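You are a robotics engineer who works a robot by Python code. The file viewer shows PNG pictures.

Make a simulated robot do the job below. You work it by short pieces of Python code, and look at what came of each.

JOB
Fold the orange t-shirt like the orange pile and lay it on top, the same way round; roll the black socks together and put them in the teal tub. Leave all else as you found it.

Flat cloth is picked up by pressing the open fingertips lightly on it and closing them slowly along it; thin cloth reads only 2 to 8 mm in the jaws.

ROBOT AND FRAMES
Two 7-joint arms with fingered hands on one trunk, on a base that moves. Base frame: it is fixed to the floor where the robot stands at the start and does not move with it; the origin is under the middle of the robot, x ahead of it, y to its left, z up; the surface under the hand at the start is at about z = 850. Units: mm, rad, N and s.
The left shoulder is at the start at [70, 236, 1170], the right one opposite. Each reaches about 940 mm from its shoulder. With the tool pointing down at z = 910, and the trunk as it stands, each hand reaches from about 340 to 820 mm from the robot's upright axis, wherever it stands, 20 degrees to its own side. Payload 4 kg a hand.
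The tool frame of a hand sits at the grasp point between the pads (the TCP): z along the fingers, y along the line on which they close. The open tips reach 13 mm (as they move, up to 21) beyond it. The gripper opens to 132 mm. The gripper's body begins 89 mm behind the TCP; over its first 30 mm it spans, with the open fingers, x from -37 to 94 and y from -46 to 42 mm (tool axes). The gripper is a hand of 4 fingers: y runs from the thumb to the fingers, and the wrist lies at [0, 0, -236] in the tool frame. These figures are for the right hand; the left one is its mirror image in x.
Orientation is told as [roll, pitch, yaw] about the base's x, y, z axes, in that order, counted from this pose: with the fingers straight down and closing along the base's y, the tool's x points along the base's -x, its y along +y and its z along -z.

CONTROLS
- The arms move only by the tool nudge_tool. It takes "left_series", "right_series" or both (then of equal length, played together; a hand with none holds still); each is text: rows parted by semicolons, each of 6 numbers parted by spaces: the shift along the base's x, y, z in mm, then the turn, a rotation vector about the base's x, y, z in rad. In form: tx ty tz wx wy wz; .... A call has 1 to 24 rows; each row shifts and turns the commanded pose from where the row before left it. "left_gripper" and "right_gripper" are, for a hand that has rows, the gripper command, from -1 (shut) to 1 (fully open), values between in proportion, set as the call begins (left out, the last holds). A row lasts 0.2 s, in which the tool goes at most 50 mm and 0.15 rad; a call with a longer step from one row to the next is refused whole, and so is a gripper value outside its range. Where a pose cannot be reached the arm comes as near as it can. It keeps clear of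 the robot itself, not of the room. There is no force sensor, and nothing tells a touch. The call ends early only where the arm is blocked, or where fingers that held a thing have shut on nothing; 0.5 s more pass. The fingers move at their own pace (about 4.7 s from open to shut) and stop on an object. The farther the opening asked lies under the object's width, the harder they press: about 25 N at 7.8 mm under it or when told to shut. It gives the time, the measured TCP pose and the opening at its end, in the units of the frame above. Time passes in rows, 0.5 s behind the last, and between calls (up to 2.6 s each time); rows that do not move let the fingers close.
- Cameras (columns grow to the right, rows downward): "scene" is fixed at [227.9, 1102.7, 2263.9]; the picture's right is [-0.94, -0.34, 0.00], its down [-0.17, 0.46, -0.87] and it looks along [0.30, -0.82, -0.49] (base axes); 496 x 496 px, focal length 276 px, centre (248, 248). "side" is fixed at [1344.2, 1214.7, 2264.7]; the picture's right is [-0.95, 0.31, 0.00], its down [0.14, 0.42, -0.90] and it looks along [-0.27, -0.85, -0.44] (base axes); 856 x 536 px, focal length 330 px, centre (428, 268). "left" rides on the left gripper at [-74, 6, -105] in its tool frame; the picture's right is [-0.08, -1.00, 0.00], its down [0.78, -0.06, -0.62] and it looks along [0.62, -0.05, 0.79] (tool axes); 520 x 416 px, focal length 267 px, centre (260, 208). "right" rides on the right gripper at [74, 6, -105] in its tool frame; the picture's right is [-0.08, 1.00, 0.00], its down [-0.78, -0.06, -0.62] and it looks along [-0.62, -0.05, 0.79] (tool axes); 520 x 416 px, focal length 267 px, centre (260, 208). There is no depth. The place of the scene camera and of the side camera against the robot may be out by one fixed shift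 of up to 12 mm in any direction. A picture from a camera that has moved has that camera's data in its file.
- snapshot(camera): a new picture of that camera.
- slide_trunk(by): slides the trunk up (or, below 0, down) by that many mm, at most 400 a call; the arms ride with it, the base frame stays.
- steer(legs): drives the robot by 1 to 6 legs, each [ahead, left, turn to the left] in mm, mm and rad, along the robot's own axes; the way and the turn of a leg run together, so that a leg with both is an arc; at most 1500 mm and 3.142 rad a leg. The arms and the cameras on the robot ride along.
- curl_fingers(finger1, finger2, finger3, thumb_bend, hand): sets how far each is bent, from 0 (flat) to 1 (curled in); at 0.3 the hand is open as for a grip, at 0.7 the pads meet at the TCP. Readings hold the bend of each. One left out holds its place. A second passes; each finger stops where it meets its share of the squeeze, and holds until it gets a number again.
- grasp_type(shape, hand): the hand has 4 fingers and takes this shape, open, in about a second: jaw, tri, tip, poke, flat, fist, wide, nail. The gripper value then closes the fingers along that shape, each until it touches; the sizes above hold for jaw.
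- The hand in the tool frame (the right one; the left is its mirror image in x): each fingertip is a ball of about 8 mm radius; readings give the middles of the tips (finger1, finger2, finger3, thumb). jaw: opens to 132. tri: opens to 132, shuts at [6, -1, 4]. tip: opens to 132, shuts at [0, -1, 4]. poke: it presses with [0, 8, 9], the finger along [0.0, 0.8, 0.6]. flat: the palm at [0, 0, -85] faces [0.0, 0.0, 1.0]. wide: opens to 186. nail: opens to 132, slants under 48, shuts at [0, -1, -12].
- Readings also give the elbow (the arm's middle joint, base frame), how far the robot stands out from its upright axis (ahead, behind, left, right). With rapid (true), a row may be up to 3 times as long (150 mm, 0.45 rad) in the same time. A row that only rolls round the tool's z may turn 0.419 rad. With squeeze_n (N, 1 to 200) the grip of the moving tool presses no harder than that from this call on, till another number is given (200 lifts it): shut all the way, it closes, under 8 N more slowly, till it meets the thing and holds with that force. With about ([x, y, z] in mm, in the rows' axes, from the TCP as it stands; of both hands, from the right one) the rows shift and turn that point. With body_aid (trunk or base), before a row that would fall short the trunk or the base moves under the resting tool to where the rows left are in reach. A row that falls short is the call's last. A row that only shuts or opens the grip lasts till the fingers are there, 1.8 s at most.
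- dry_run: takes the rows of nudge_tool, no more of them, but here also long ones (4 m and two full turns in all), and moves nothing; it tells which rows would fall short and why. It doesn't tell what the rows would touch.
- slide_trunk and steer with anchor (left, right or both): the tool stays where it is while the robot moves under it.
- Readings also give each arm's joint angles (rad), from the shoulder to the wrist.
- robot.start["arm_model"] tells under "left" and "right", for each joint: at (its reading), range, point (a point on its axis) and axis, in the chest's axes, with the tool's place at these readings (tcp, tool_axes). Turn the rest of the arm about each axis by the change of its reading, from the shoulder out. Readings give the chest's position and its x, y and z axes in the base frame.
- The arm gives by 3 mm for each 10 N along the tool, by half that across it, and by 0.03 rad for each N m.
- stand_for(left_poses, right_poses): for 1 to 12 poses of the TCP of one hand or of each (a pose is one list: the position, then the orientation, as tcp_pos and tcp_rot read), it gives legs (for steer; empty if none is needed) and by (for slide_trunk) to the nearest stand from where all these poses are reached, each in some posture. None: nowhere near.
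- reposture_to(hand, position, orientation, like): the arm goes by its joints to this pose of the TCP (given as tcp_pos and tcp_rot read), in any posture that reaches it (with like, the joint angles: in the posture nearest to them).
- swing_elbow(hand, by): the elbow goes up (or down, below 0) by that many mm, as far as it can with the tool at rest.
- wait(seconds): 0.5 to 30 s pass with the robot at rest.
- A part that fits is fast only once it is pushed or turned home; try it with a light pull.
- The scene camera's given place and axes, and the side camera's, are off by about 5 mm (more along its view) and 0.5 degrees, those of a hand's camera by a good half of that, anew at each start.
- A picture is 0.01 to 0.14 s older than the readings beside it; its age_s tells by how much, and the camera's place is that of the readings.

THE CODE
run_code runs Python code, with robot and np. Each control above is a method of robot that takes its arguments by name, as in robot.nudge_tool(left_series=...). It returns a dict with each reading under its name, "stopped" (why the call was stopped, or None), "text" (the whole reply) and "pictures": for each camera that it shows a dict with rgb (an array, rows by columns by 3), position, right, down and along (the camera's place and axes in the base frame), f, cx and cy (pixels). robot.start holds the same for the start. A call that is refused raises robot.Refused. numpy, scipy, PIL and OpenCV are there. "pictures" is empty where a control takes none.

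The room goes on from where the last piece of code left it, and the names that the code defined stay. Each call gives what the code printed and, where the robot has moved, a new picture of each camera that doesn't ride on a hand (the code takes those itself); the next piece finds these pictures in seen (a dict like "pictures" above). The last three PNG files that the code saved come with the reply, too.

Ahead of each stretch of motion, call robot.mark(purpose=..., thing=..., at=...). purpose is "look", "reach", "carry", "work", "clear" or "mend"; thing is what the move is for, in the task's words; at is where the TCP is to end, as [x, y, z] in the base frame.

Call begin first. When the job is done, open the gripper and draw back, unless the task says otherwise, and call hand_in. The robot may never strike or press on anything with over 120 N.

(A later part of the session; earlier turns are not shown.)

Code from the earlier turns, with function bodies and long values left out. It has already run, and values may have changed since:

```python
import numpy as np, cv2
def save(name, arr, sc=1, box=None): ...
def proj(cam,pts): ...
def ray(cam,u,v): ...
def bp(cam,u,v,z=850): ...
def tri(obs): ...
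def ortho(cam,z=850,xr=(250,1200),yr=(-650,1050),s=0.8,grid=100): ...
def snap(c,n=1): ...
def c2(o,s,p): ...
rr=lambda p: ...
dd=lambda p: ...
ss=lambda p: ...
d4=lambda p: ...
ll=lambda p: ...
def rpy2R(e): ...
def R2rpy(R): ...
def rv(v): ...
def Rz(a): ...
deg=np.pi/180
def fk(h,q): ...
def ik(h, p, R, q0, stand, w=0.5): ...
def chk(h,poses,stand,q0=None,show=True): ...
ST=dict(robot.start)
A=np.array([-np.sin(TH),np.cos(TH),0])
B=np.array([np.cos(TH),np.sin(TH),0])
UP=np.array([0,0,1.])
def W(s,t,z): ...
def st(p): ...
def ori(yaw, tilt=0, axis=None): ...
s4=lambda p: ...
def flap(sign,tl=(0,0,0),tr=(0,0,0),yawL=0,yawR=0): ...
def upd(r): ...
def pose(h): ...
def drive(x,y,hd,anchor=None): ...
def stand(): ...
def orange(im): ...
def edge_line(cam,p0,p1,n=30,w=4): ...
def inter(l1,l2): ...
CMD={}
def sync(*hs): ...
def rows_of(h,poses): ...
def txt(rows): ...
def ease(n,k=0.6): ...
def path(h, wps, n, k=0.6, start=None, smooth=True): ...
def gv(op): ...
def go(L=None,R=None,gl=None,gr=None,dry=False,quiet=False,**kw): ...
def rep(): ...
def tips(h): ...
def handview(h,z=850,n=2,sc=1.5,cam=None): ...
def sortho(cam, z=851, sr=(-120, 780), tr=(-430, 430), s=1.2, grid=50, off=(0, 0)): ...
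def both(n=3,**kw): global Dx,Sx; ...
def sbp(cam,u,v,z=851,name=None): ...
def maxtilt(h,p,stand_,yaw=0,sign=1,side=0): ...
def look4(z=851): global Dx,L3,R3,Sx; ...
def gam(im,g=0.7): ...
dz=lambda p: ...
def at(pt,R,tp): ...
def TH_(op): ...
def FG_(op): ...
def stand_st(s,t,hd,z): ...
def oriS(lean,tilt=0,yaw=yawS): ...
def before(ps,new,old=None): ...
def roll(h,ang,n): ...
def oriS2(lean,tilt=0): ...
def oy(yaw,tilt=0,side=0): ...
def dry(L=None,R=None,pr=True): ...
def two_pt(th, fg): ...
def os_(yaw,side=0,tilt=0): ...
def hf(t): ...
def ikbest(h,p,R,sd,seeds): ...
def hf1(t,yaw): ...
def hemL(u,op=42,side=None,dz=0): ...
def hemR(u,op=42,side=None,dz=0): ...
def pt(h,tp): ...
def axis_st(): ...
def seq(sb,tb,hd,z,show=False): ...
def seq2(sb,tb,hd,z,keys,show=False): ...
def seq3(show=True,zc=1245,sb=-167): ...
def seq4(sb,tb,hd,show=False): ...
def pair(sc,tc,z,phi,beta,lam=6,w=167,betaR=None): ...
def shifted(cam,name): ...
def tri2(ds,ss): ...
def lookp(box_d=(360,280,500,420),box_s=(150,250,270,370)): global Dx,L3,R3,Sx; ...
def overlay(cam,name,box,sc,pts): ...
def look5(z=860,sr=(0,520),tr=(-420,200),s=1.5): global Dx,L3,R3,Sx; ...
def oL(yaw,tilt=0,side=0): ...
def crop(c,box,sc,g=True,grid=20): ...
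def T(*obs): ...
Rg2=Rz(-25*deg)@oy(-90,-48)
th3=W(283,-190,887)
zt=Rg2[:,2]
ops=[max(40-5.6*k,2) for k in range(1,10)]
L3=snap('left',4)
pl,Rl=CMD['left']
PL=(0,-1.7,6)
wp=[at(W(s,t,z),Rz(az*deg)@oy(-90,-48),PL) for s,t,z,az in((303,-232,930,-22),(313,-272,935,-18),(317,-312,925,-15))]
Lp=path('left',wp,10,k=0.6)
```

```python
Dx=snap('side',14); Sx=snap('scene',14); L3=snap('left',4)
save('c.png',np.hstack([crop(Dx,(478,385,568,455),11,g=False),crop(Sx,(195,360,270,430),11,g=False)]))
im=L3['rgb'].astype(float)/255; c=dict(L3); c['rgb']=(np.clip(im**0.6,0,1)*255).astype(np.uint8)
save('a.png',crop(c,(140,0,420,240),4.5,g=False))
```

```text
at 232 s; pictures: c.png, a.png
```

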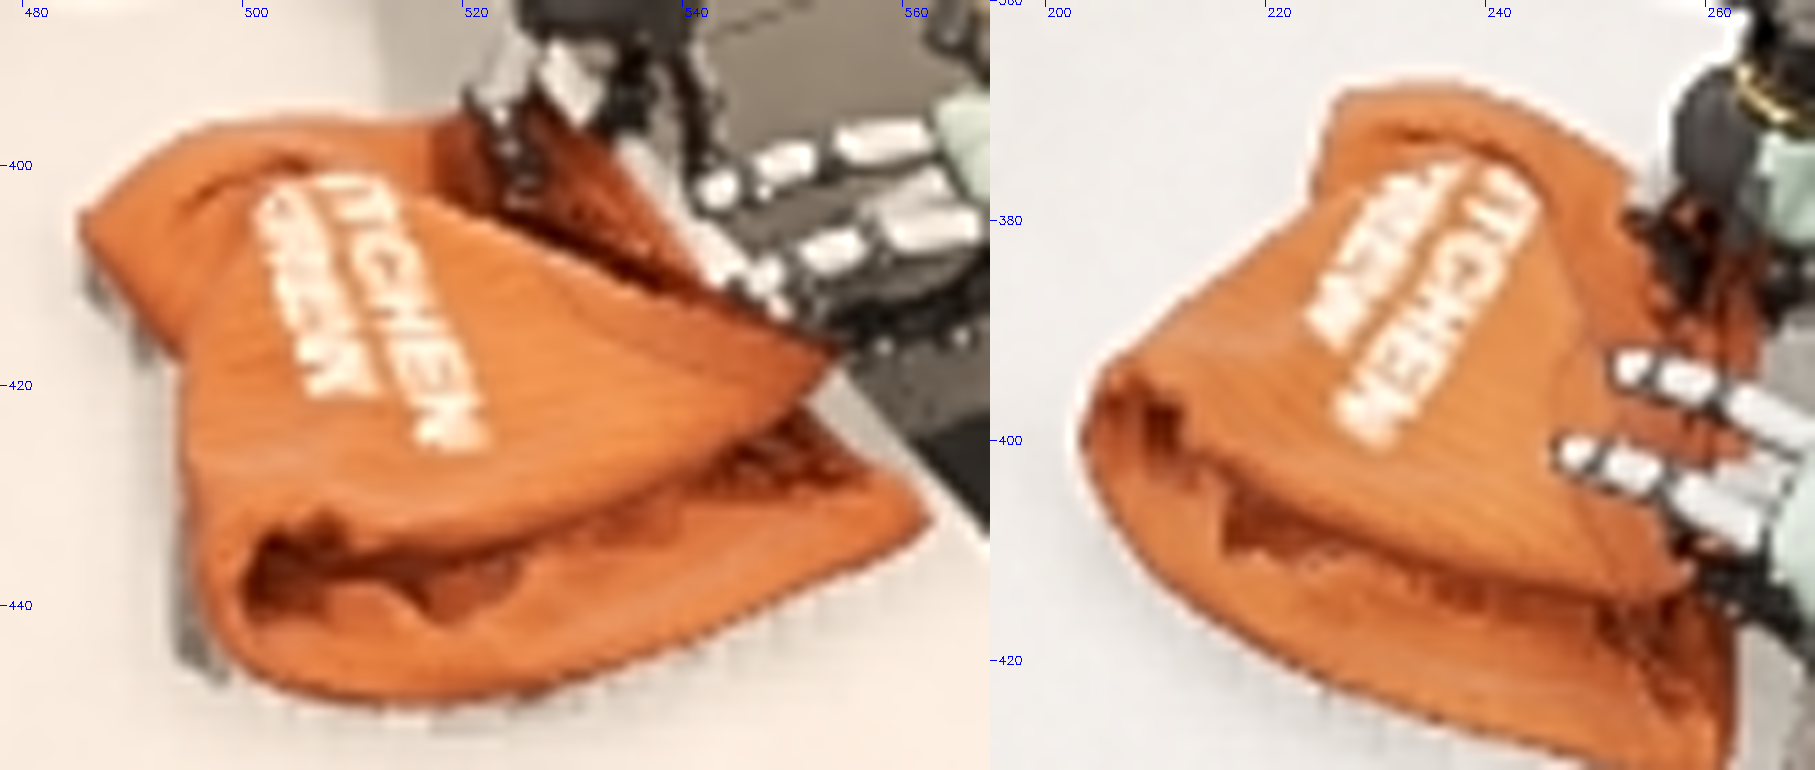

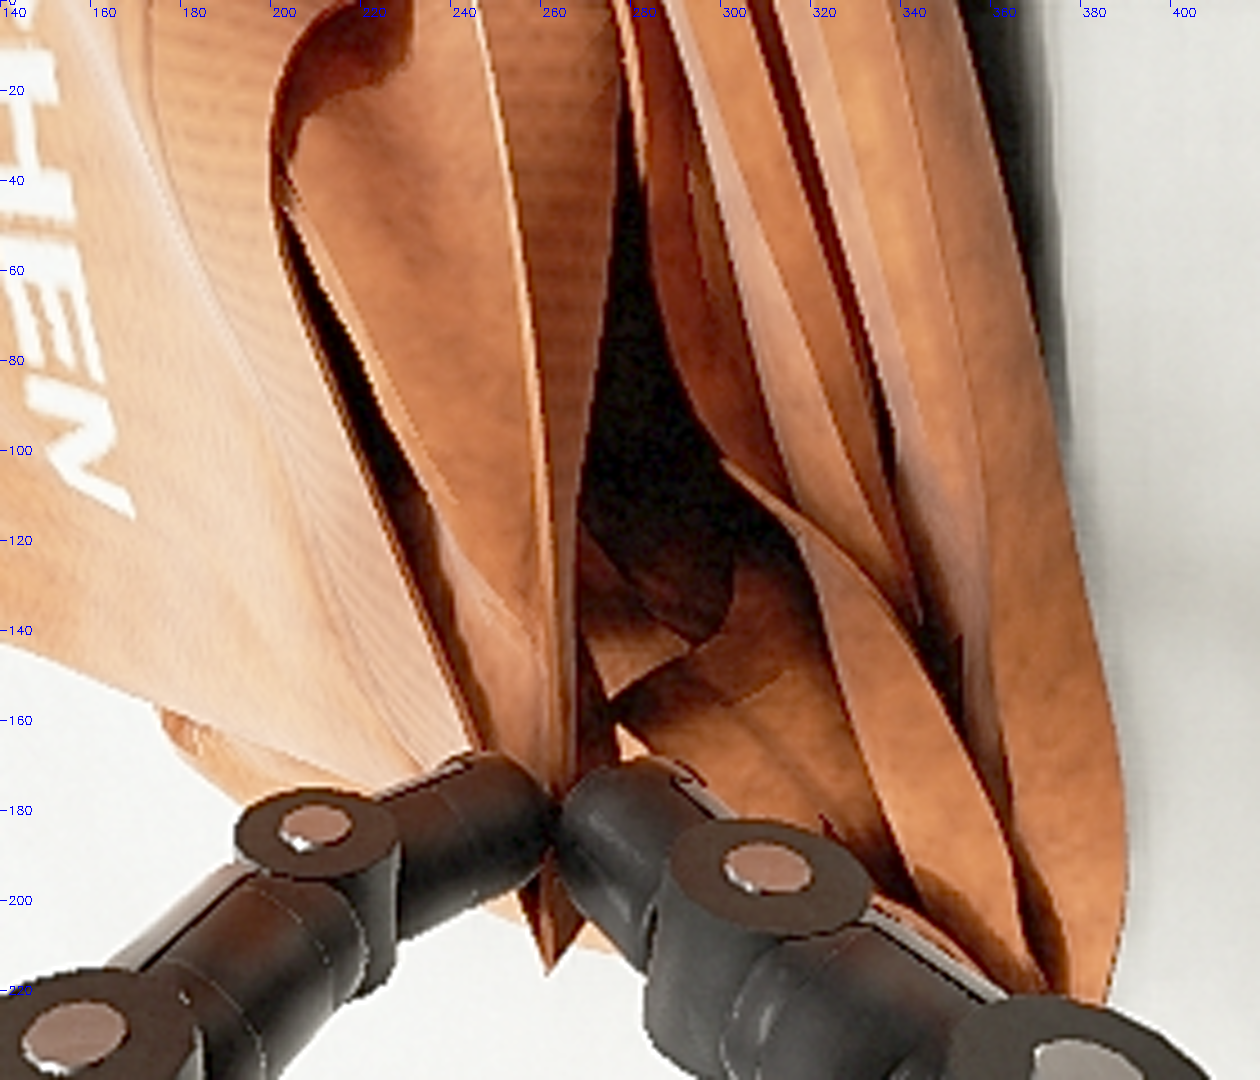

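```python
robot.mark(purpose='mend',thing='orange t-shirt (draw it nearer, to open the half fold)',at=[float(v) for v in W(165,-332,880)])
pr,Rr=CMD['right']
Lp=path('left',[at(W(317,-366,925),Rz(-32*deg)@oy(-90,-30),PL)],6); Rp=path('right',[(pr-56*B-3*UP,Rr)],6)
chk('left',Lp[-1:],stand())
if dry(Lp,Rp):
    go(Lp,Rp,quiet=True)
    pr,Rr=CMD['right']
    Rp=path('right',[(pr-12*B,Rr)],4,k=0.2)
    Rp+=path('right',[(pr-22*B+40*UP-8*A,oy(80,-12,-6)),(W(135,-385,975),oy(60,-12,-8))],6,start=Rp[-1])
    if dry(None,Rp):
        go(None,Rp,None,40); look5(z=875)
```

```text
left [374. 339. 931.] err 1.2 0.005 1.22 0.86 -1.33 2.48 -1.44 -0.59 2.52
['every row is in reach']
['every row is in reach']
left [373.8 337.3 930.7] st [ 316.3 -367.1] err [ 0.3 -1.5 -0.3] rot err 0.006 open 0.0 bend [0.27, 0.7, 0.27, 0.7] tips [[-22.6, 77.0, 3.0], [0.1, 7.4, 6.1], [22.8, 78.4, 3.5], [-0.1, -9.9, 4.1]] q [1.778, 0.805, -1.963, 2.512, -1.044, -0.572, 2.594]
right [365.5 153.7 975.5] st [ 133.4 -385.7] err [-0.6 -1.6  0.5] rot err 0.008 open 41.0 bend [0.01, 0.58, 0.02, 0.57] tips [[23.1, 102.3, -11.6], [0.4, 28.6, 4.6], [-22.8, 102.1, -11.5], [0.1, -30.1, 2.7]] q [1.948, 0.532, -1.831, 2.382, -1.213, -0.066, 0.775]
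t 236.3 chest z 1244.1
at 237 s; pictures: scene, side, a.png, b.png
```

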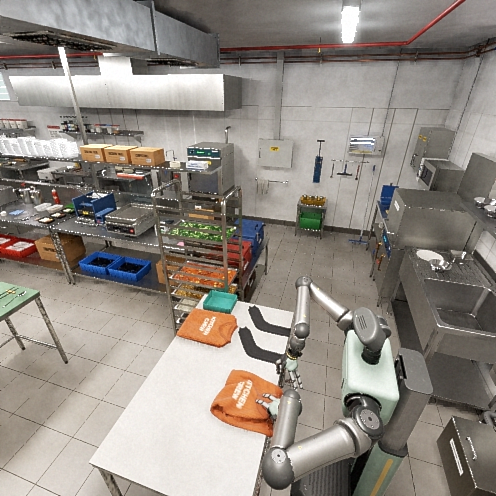

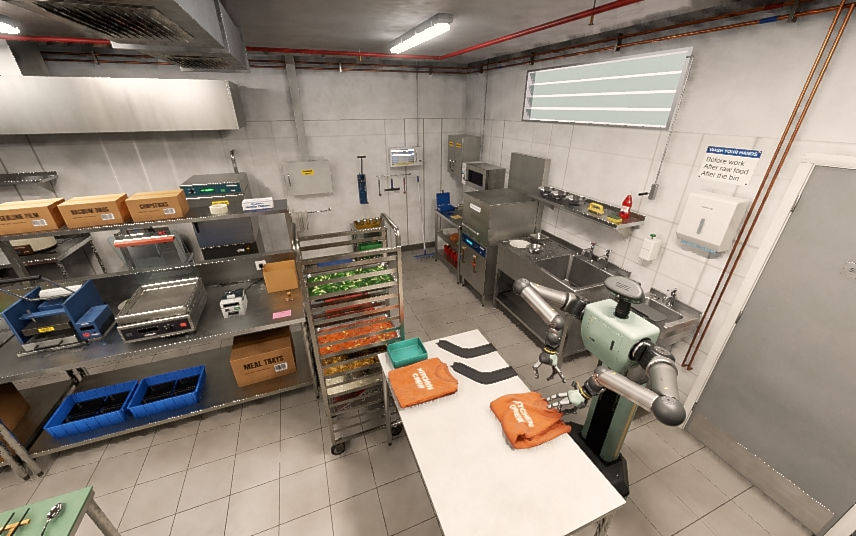

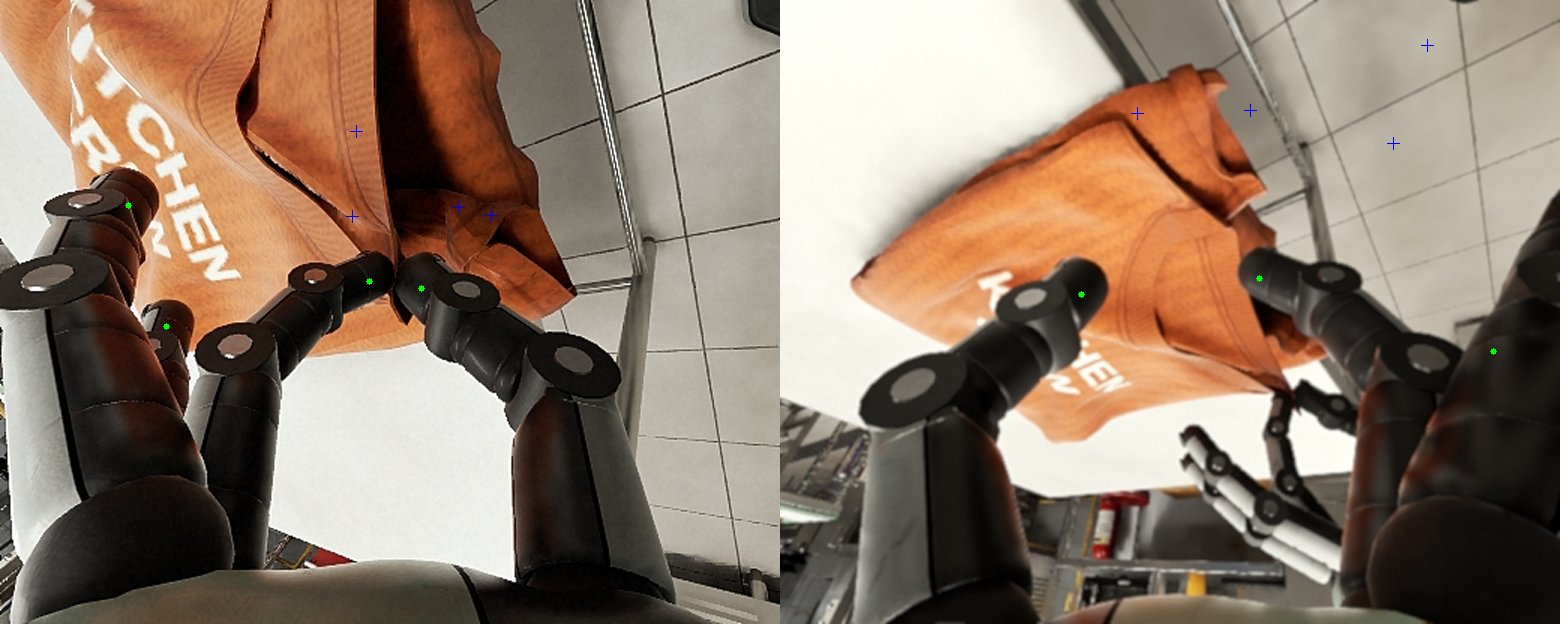

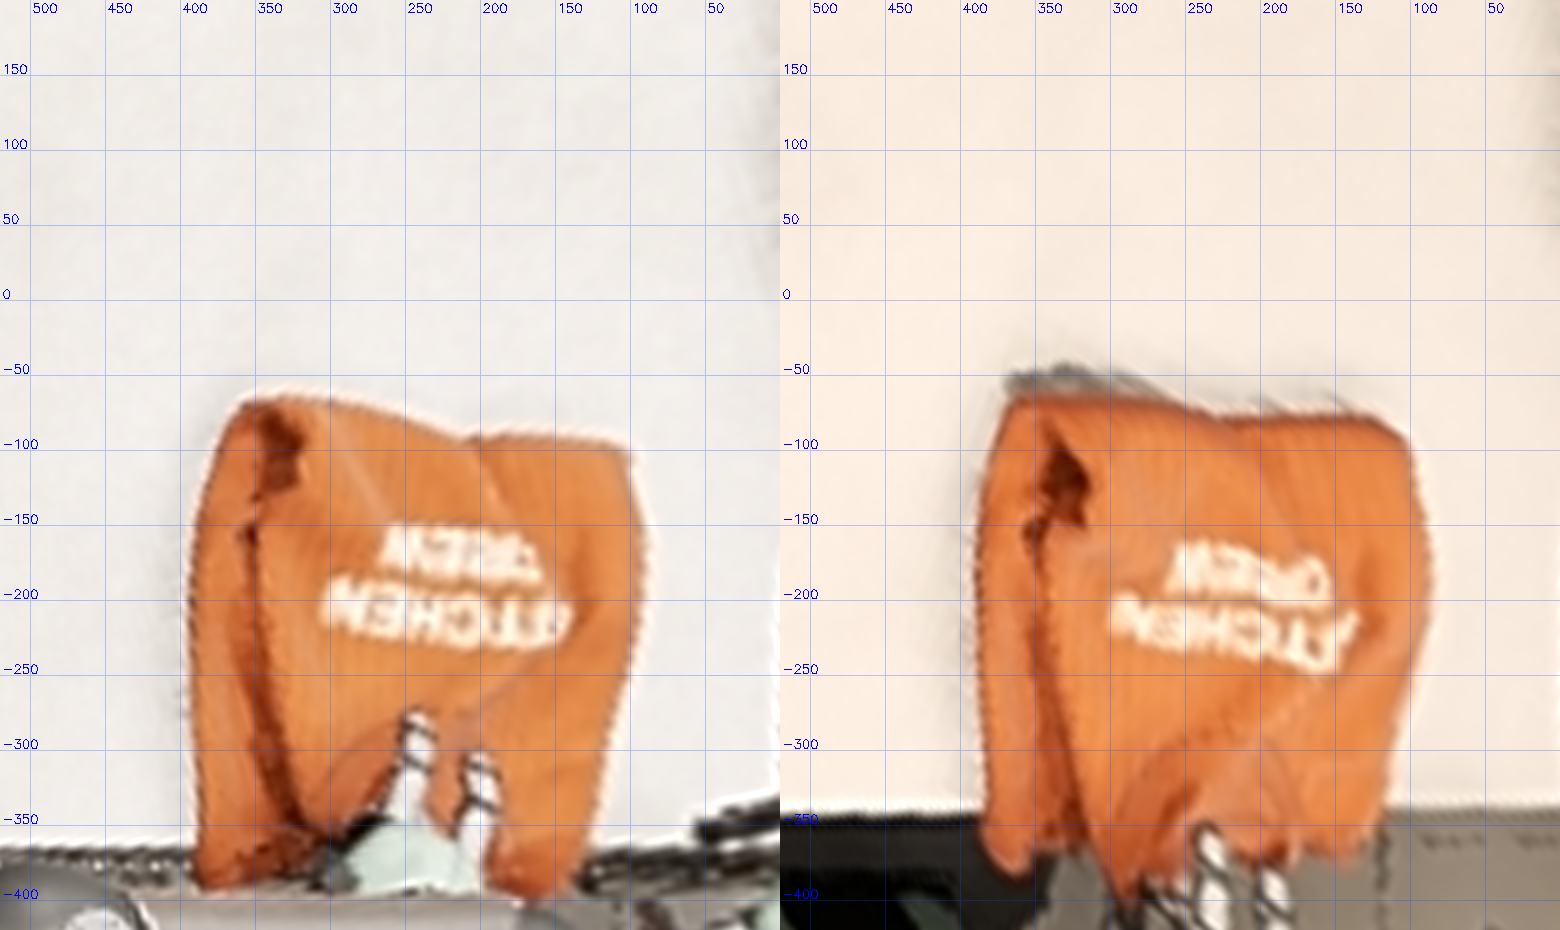

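```python
Dx=snap('side',10); Sx=snap('scene',10); L3=snap('left',4); R3=snap('right',4)
save('c.png',np.hstack([crop(Dx,(485,385,575,455),11,g=False),crop(Sx,(205,365,285,435),11,g=False)]))
def gm(c,g=0.6):
    c=dict(c); c['rgb']=(np.clip((c['rgb']/255.)**g,0,1)*255).astype(np.uint8); return c
save('a.png',crop(gm(L3),(180,20,420,260),4.5,g=False)); save('b.png',crop(gm(R3,0.8),(160,30,400,310),4,g=False))
```

```text
at 238 s; pictures: c.png, a.png, b.png
```

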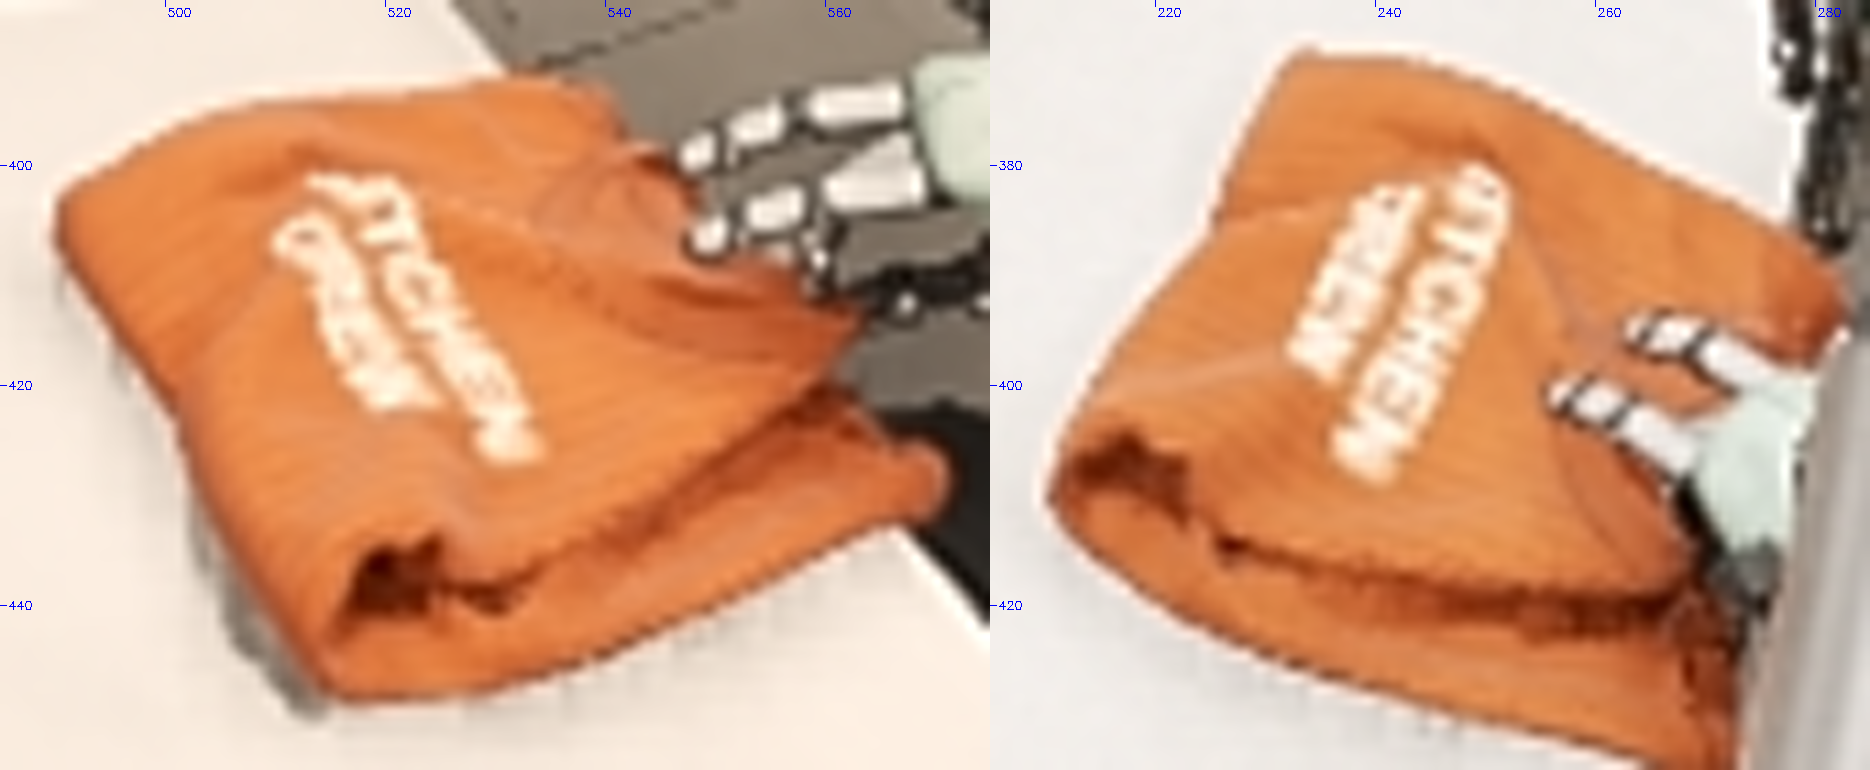

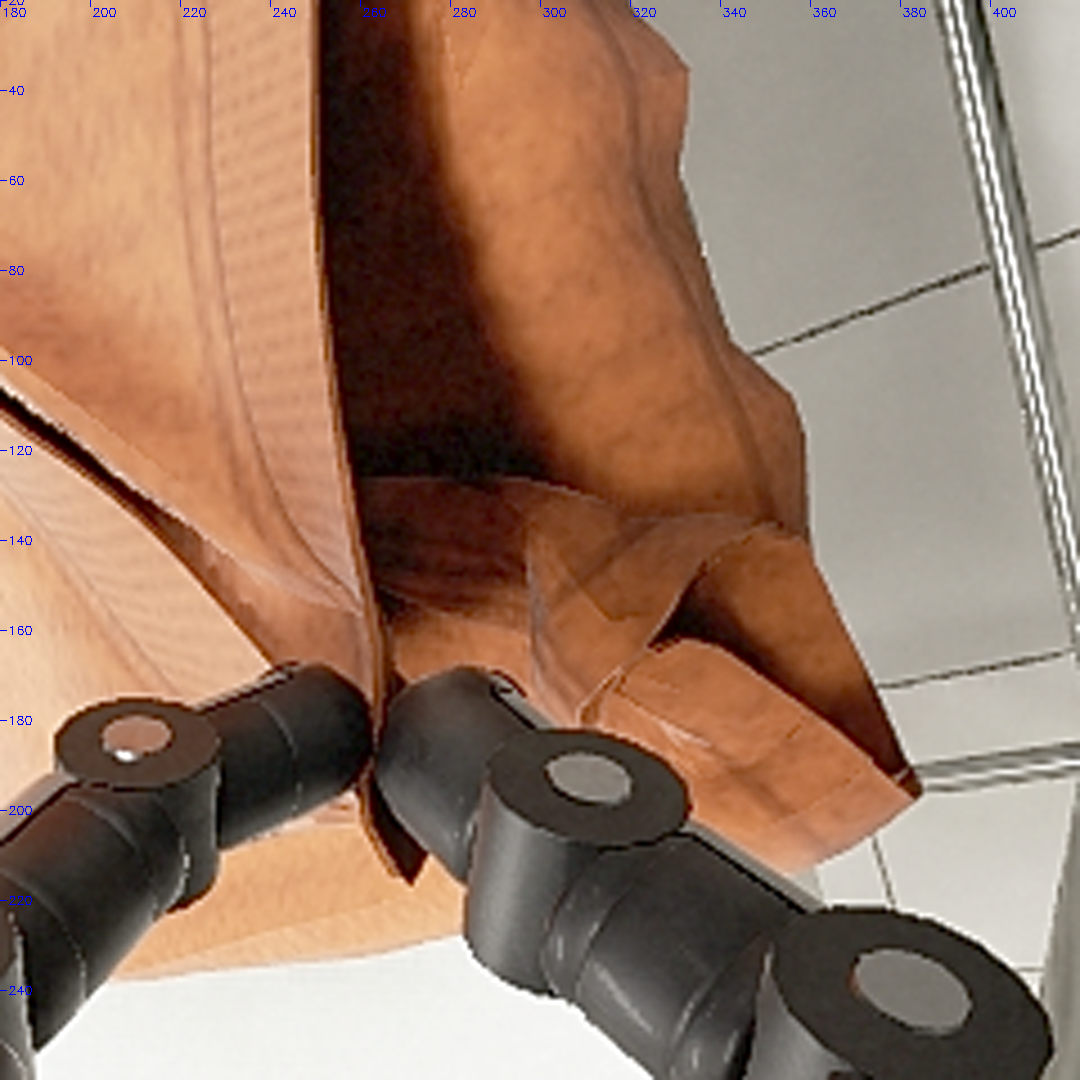

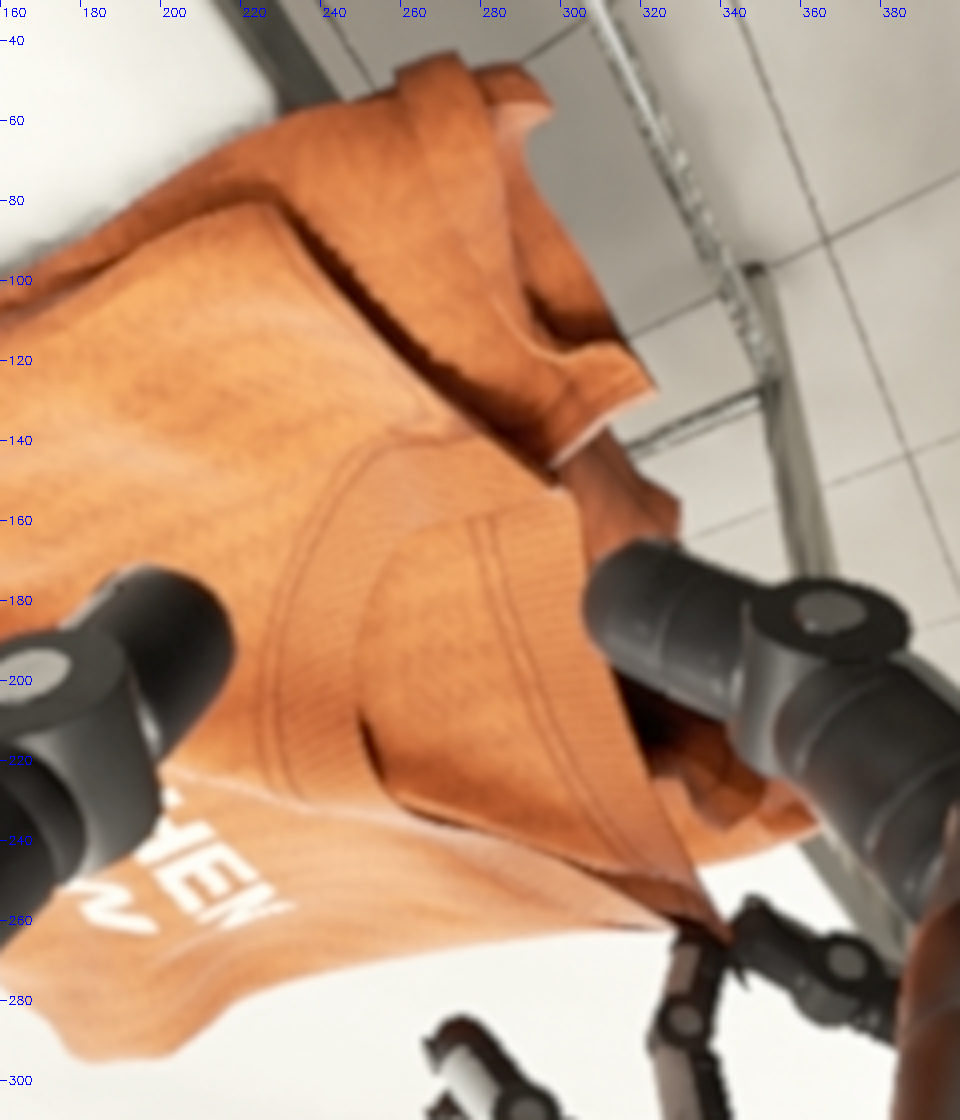

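```python
def ray_plane(camA,uvA,camB,uv1,uv2):
    n=np.cross(ray(camB,*uv1),ray(camB,*uv2)); o=np.array(camB['position']); a=np.array(camA['position']); d=ray(camA,*uvA)
    p=a+d*np.dot(n,o-a)/np.dot(n,d); return np.round(np.r_[st(p),p[2]],1)
for uv in ((302,154),(306,180),(320,222),(333,252)): print(uv,ray_plane(R3,uv,L3,(251,22),(255,115)))
print('shoulder R',T((R3,229,82),(shifted(Dx,'side'),531,393)))
for z in (860,875,890): print(z,'sh',sbp(R3,229,82,z),'neck',sbp(R3,301,153,z),'hem corner',sbp(R3,275,44,z),sbp(R3,297,55,z),'flap tip',sbp(R3,323,127,z),'| L hem',sbp(L3,384,196,z),sbp(L3,333,36,z))
print(pt('left',PL),axis_st(),ST['trunk travel left (down, up)'])
```

```text
(302, 154) [ 202.9 -371.3  863.3]
(306, 180) [ 231.7 -360.9  867.1]
(320, 222) [ 276.7 -354.5  887.7]
(333, 252) [ 306.9 -355.   908.7]
shoulder R (array([ 113.2, -348.7,  855.1]), array([5., 5.]))
860 sh [ 115.5 -354.5] neck [ 203.8 -369.8] hem corner [ 112.  -398.2] [ 126.  -407.4] flap tip [ 188.1 -398.9] | L hem [ 359.8 -402.2] [ 262. -398.]
875 sh [ 111.1 -361.4] neck [ 192.9 -375.6] hem corner [ 107.9 -401.8] [ 120.9 -410.4] flap tip [ 178.3 -402.5] | L hem [ 352.4 -406.2] [ 263.5 -402.4]
890 sh [ 106.8 -368.3] neck [ 181.9 -381.4] hem corner [ 103.9 -405.5] [ 115.8 -413.3] flap tip [ 168.6 -406.1] | L hem [ 345.  -410.2] [ 264.9 -406.8]
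[ 315.5 -365.8  924.7] [ 203.8 -791.    -0.3] [-725.0, 215.0]
at 238 s; pictures: none, as the robot has not moved
```

```python
robot.mark(purpose='mend',thing='orange t-shirt (take the right neck point)',at=[float(v) for v in W(190,-368,890)])
sd=stand_st(235,-935,0,1244)
RgR=Rz(22*deg)@oy(-90,-48); dvR=Rz(22*deg)@B
tgt=at(W(195,-428,878),RgR,TH_(40))
q0=np.array(ST['right_joint angles']); q0[6]=2.3
chk('right',[tgt,at(W(190,-368,885),RgR,TH_(40))],sd,q0); chk('left',[CMD['left']],sd)
r=drive(*sd[:3],anchor='left'); print(r['stopped']); sync(); rep(); print(axis_st(),pt('left',PL))
p0,R0_=CMD['right']
wp=[(p0+np.array([20,0,0.])-10*UP,oy(10,-14,-10)),(0.5*(p0+tgt[0])+15*UP-10*A,Rz(8*deg)@oy(-40,-28)),tgt]
Rp=path('right',wp,22,k=0.4)
dry(None,Rp); print(np.abs(rows_of('right',Rp)).max(0))
```

```text
right [335. 220. 903.] err 0.0 0.000 1.58 0.57 -2.03 2.21 -0.69 -1.00 2.46
right [395. 218. 910.] err 0.0 0.000 1.61 0.59 -2.02 2.07 -0.59 -0.84 2.32
left [374. 339. 931.] err 0.0 0.000 1.74 0.66 -1.93 2.01 -0.90 -0.33 2.28
None
left [374.7 337.2 931.4] st [ 316.1 -366.2] err [0. 0. 0.] rot err 0.000 open 0.0 bend [0.27, 0.7, 0.27, 0.7] tips [[-22.6, 77.0, 3.0], [0.1, 7.4, 6.1], [22.8, 78.4, 3.5], [-0.1, -9.9, 4.1]] q [1.74, 0.66, -1.908, 2.021, -0.918, -0.344, 2.292]
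right [221.1 179.1 975.4] st [ 166.9 -528.4] err [0. 0. 0.] rot err 0.000 open 41.0 bend [0.01, 0.58, 0.02, 0.57] tips [[23.1, 102.3, -11.6], [0.4, 28.6, 4.6], [-22.8, 102.1, -11.5], [0.1, -30.1, 2.7]] q [1.948, 0.531, -1.831, 2.381, -1.213, -0.066, 0.773]
t 241.0 chest z 1244.2
[ 240.4 -932.1   -0. ] [ 315.3 -364.9  925.4]
['every row is in reach']
[7.9 4.4 7.7 0.1 0.  0.1]
at 241 s; pictures: scene, side
```

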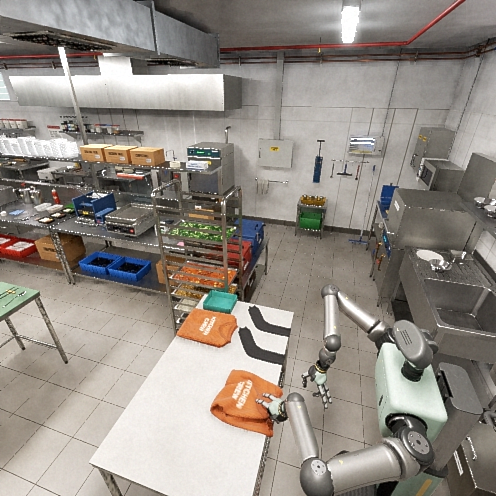

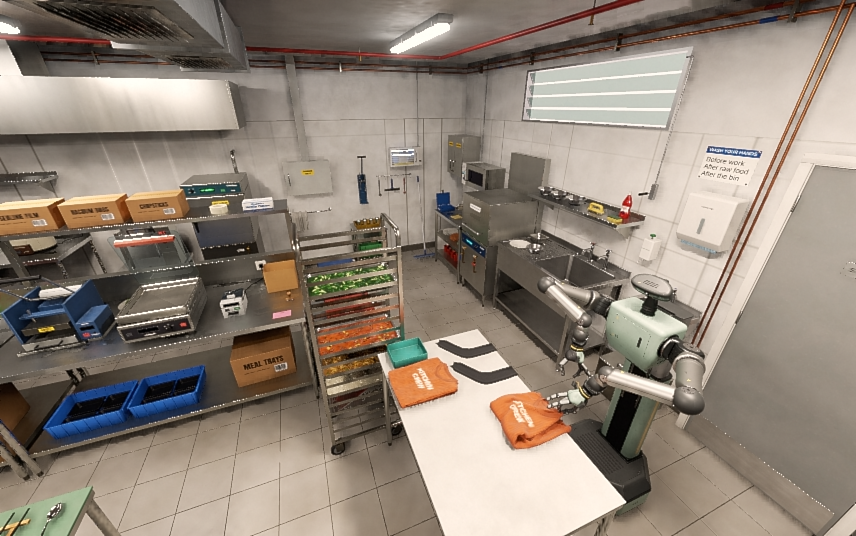

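```python
def spheres(h,ps,op=40):
    p,R=ps; m=1 if h=='right' else -1
    S=[((74*m,6,-105),22),((50*m,3,-112),14),((0,0,-110),45),((0,0,-160),42),((0,0,-236),48),((0,op/2+8,4),9),((0,-op/2-9,4),9),((0,op/2+30,-30),12),((0,-op/2-32,-30),12),((0,45,-70),14),((0,-48,-70),14)]
    for x in(-23,23): S+=[((x,100,-10),10),((x,80,0),10),((x,75,-45),12),((x,45,-80),12)]
    return [(p+R@np.array(c,float),r) for c,r in S]
def clear2(Lps,Rps):
    return min(np.linalg.norm(a-b)-ra-rb for a,ra in spheres('left',Lps,5) for b,rb in spheres('right',Rps))
print([int(clear2(CMD['left'],ps)) for ps in Rp], clear2(CMD['left'],at(W(190,-368,885),RgR,TH_(40))))
```

```text
[107, 106, 104, 95, 85, 74, 63, 49, 34, 19, 8, 2, 6, 10, 6, 6, 8, 13, 19, 26, 23, 22] -5.9798484646688
at 241 s; pictures: none, as the robot has not moved
```

```python
RgR=Rz(36*deg)@oy(-90,-50); dvR=Rz(36*deg)@B
tgt=at(W(170,-420,880),RgR,TH_(40))
wp=[(p0+np.array([10,0,0.])-15*UP-20*A,oy(15,-14,-10)),(0.5*(p0+tgt[0])+10*UP-25*A-10*B,Rz(16*deg)@oy(-35,-28)),tgt]
Rp=path('right',wp,18,k=0.4)
print([int(clear2(CMD['left'],ps)) for ps in Rp], clear2(CMD['left'],at(W(195,-368,885),RgR,TH_(40))))
print(np.linalg.norm(rows_of('right',Rp)[:,3:],axis=1).max())
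if dry(None,Rp):
    R5=R3
    go(None,Rp); look5(z=880); R6=R3
```

```text
[110, 112, 108, 100, 90, 78, 62, 46, 31, 22, 24, 22, 18, 22, 30, 41, 39, 35] -9.886989338870405
0.15124820089044733
['every row is in reach']
Traceback (most recent call last):
  File "code110", line 9, in <module>
    go(None,Rp); look5(z=880); R6=R3
    ~~^^^^^^^^^
  File "code10", line 34, in go
    r=upd(robot.nudge_tool(**a,**kw))
          ~~~~~~~~~~~~~~~~^^^^^^^^^^
Refused: row 9 steps farther than a row can; nothing moved
at 242 s; pictures: scene, side
```

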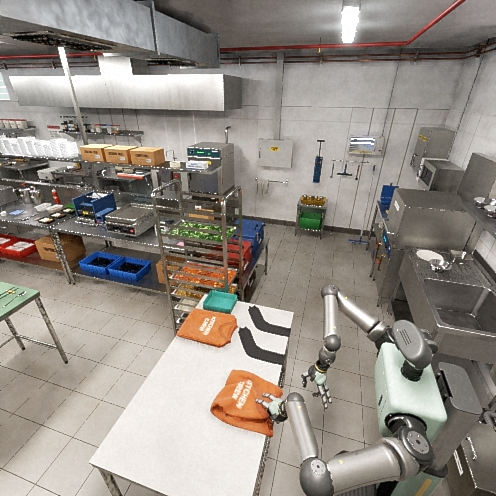

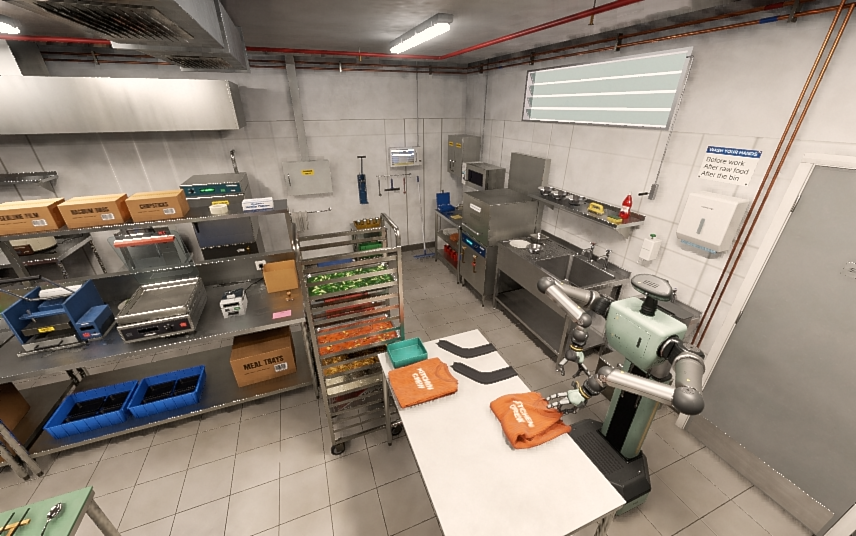

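```python
RgR=Rz(20*deg)@oy(-90,-55); dvR=Rz(20*deg)@B
tgt=at(W(150,-425,878),RgR,TH_(40))
wp=[(p0+np.array([10,0,0.])-15*UP-25*A,oy(10,-14,-10)),(0.5*(p0+tgt[0])+10*UP-25*A-10*B,Rz(10*deg)@oy(-42,-30)),tgt]
Rp=path('right',wp,20,k=0.25)
print([int(clear2(CMD['left'],ps)) for ps in Rp], clear2(CMD['left'],at(W(172,-355,880),RgR,TH_(40))))
print(np.linalg.norm(rows_of('right',Rp)[:,3:],axis=1).max())
if dry(None,Rp):
    R5=R3
    go(None,Rp); look5(z=880); R6=R3
```

```text
[110, 113, 106, 98, 89, 78, 64, 52, 41, 33, 32, 37, 32, 32, 36, 44, 53, 64, 65, 66] 18.996523214368914
0.14122282513902662
['every row is in reach']
left [375.1 336.5 931.1] st [ 315.4 -365.9] err [ 0.4 -0.7 -0.3] rot err 0.001 open 0.0 bend [0.27, 0.7, 0.27, 0.7] tips [[-22.6, 77.0, 3.0], [0.1, 7.4, 6.1], [22.8, 78.4, 3.5], [-0.1, -9.9, 4.1]] q [1.738, 0.66, -1.908, 2.021, -0.916, -0.347, 2.292]
right [338.5 173.6 904. ] st [ 154.8 -411.5] err [ 0.7  0.2 -0.5] rot err 0.004 open 41.0 bend [0.01, 0.58, 0.02, 0.58] tips [[23.1, 102.3, -11.6], [0.4, 28.6, 4.6], [-22.8, 102.1, -11.5], [0.1, -30.1, 2.7]] q [1.447, 0.824, -2.161, 2.302, 0.12, -1.1, 1.648]
t 246.9 chest z 1245.0
at 247 s; pictures: scene, side, a.png, b.png
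```

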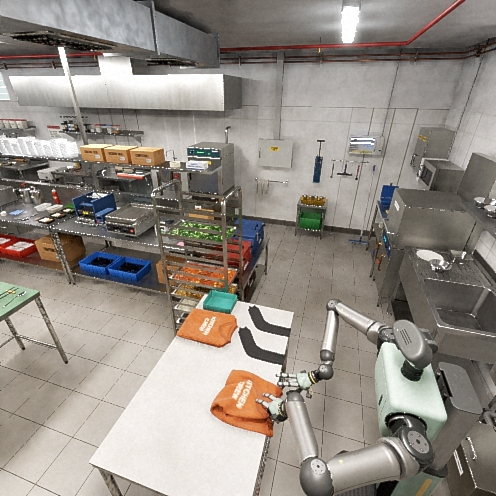

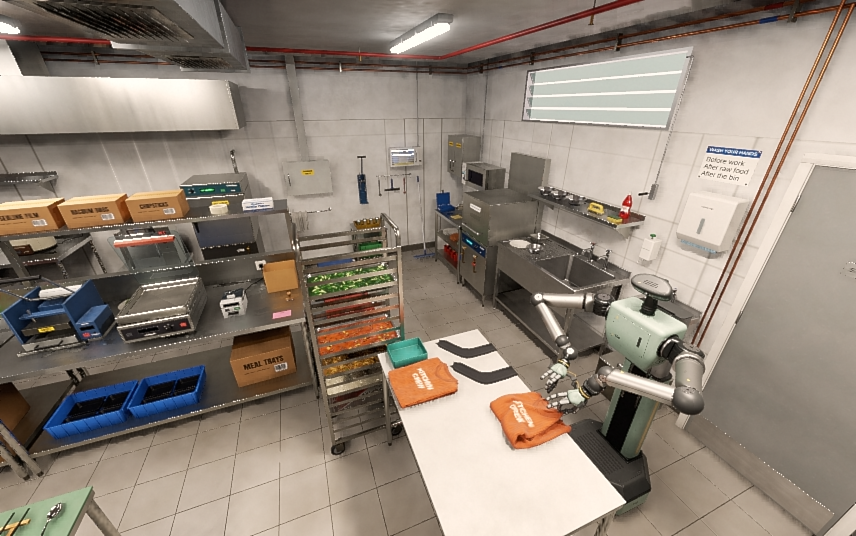

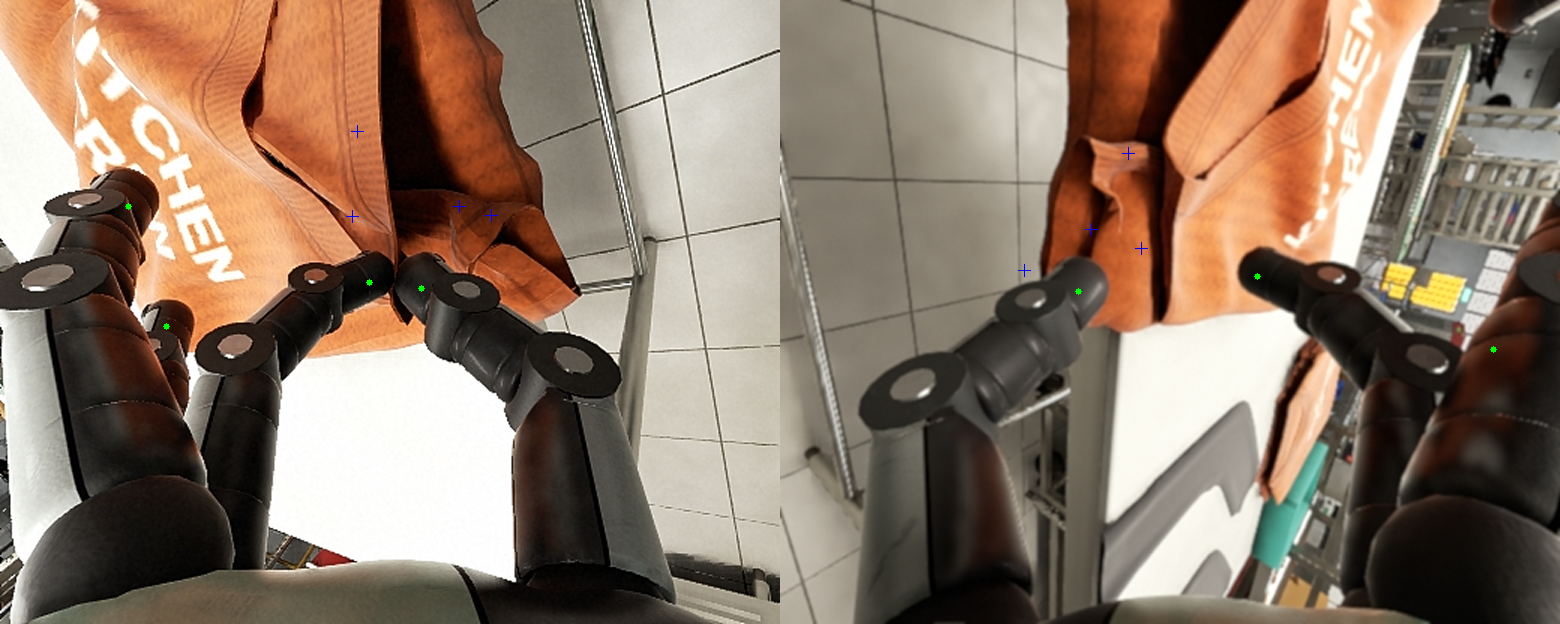

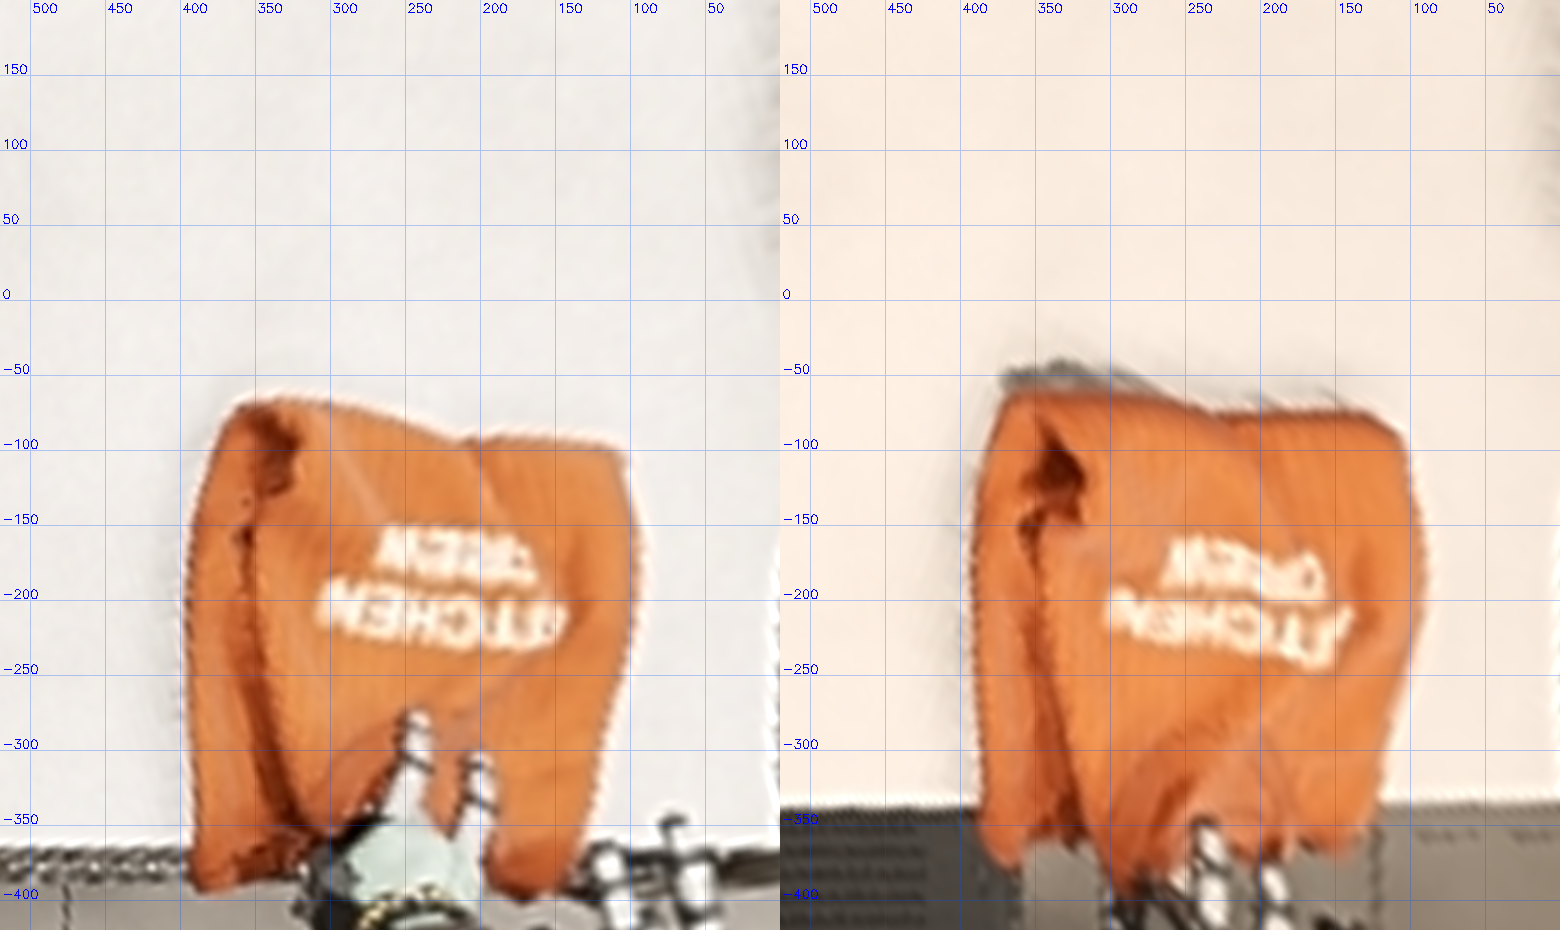

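```python
R6=snap('right',4)
save('a.png',crop(gm(R6,0.8),(160,40,340,240),5.5,g=False))
print('neck',T((R5,301,153),(R6,258,103)),'seam',T((R5,280,139),(R6,263,143)),'corner',T((R5,229,82),(R6,257,213)))
print('flap tip',T((R5,323,127),(R6,204,92)))
print(np.r_[st(R6['position']),R6['position'][2]])
```

```text
neck (array([ 195. , -374.5,  871.5]), array([0.4, 0.4])) seam (array([ 171.5, -367.1,  873.6]), array([0.4, 0.4])) corner (array([ 115.1, -355.8,  866.5]), array([2., 2.]))
flap tip (array([ 196.7, -395.7,  847.3]), array([0.3, 0.3]))
[ 195.8 -514.1  969.3]
at 247 s; pictures: a.png
```

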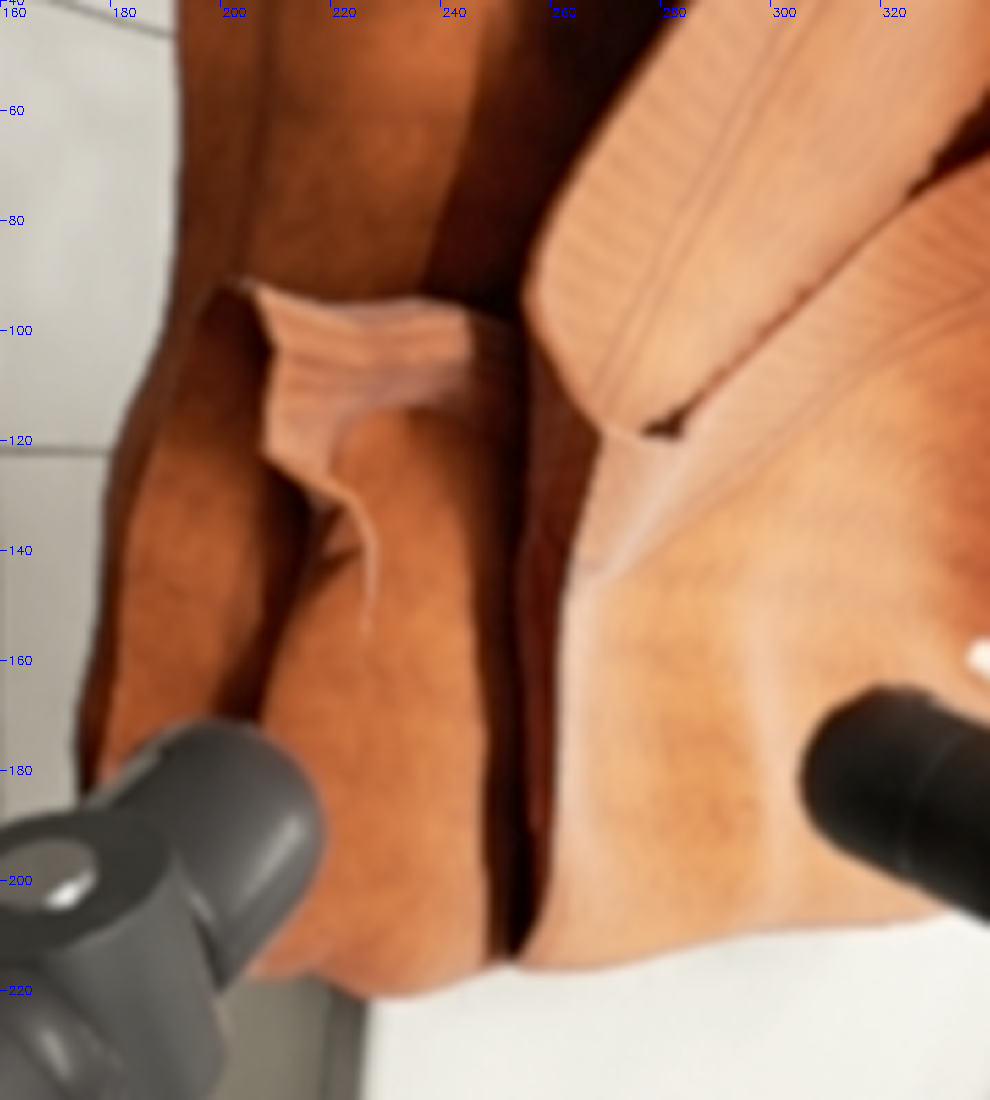

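```python
best=max(((clear2(CMD['left'],at(W(183,-352,870),Rz(az*deg)@oy(-90,-tl),TH_(40))),az,tl) for az in range(0,30,4) for tl in (55,62,68)))
print(best); _,az,tl=best
RgR=Rz(az*deg)@oy(-90,-tl)
wp=[at(W(s,t,z),RgR,TH_(40)) for s,t,z in((172,-402,860),(181,-380,859),(184,-366,864.5),(184,-350,868))]
Rp=path('right',wp,9,k=0.5)
print([int(clear2(CMD['left'],ps)) for ps in Rp])
if dry(None,Rp):
    go(None,Rp); print([np.r_[st(p),p[2]] for p in tips('right')]); R3=snap('right',3); save('a.png',crop(gm(R3,0.8),(140,40,380,260),4.5,g=False))
```

```text
(np.float64(28.36579705093505), 0, 68)
[68, 69, 70, 68, 64, 59, 41, 30, 26]
['every row is in reach']
left [375.  337.2 931.1] st [ 316.1 -365.9] err [ 0.3  0.  -0.3] rot err 0.001 open 0.0 bend [0.27, 0.7, 0.27, 0.7] tips [[-22.6, 77.0, 3.0], [0.1, 7.4, 6.1], [22.8, 78.4, 3.5], [-0.1, -9.9, 4.1]] q [1.738, 0.66, -1.908, 2.021, -0.916, -0.346, 2.29]
right [406.  206.4 896.6] st [ 183.8 -342.3] err [ 0.4 -0.2 -0.3] rot err 0.006 open 41.0 bend [0.01, 0.58, 0.02, 0.58] tips [[23.1, 102.3, -11.6], [0.4, 28.6, 4.6], [-22.8, 102.1, -11.5], [0.1, -30.1, 2.7]] q [0.096, 0.14, -0.871, 1.951, 1.0, -0.714, -0.202]
t 252.8 chest z 1244.4
[array([ 207.3, -314.3,  995.6]), array([ 184.3, -327.2,  921.3]), array([ 161.4, -314.3,  995.6]), array([ 183.8, -351.2,  867.7])]
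at 253 s; pictures: scene, side, a.png
```

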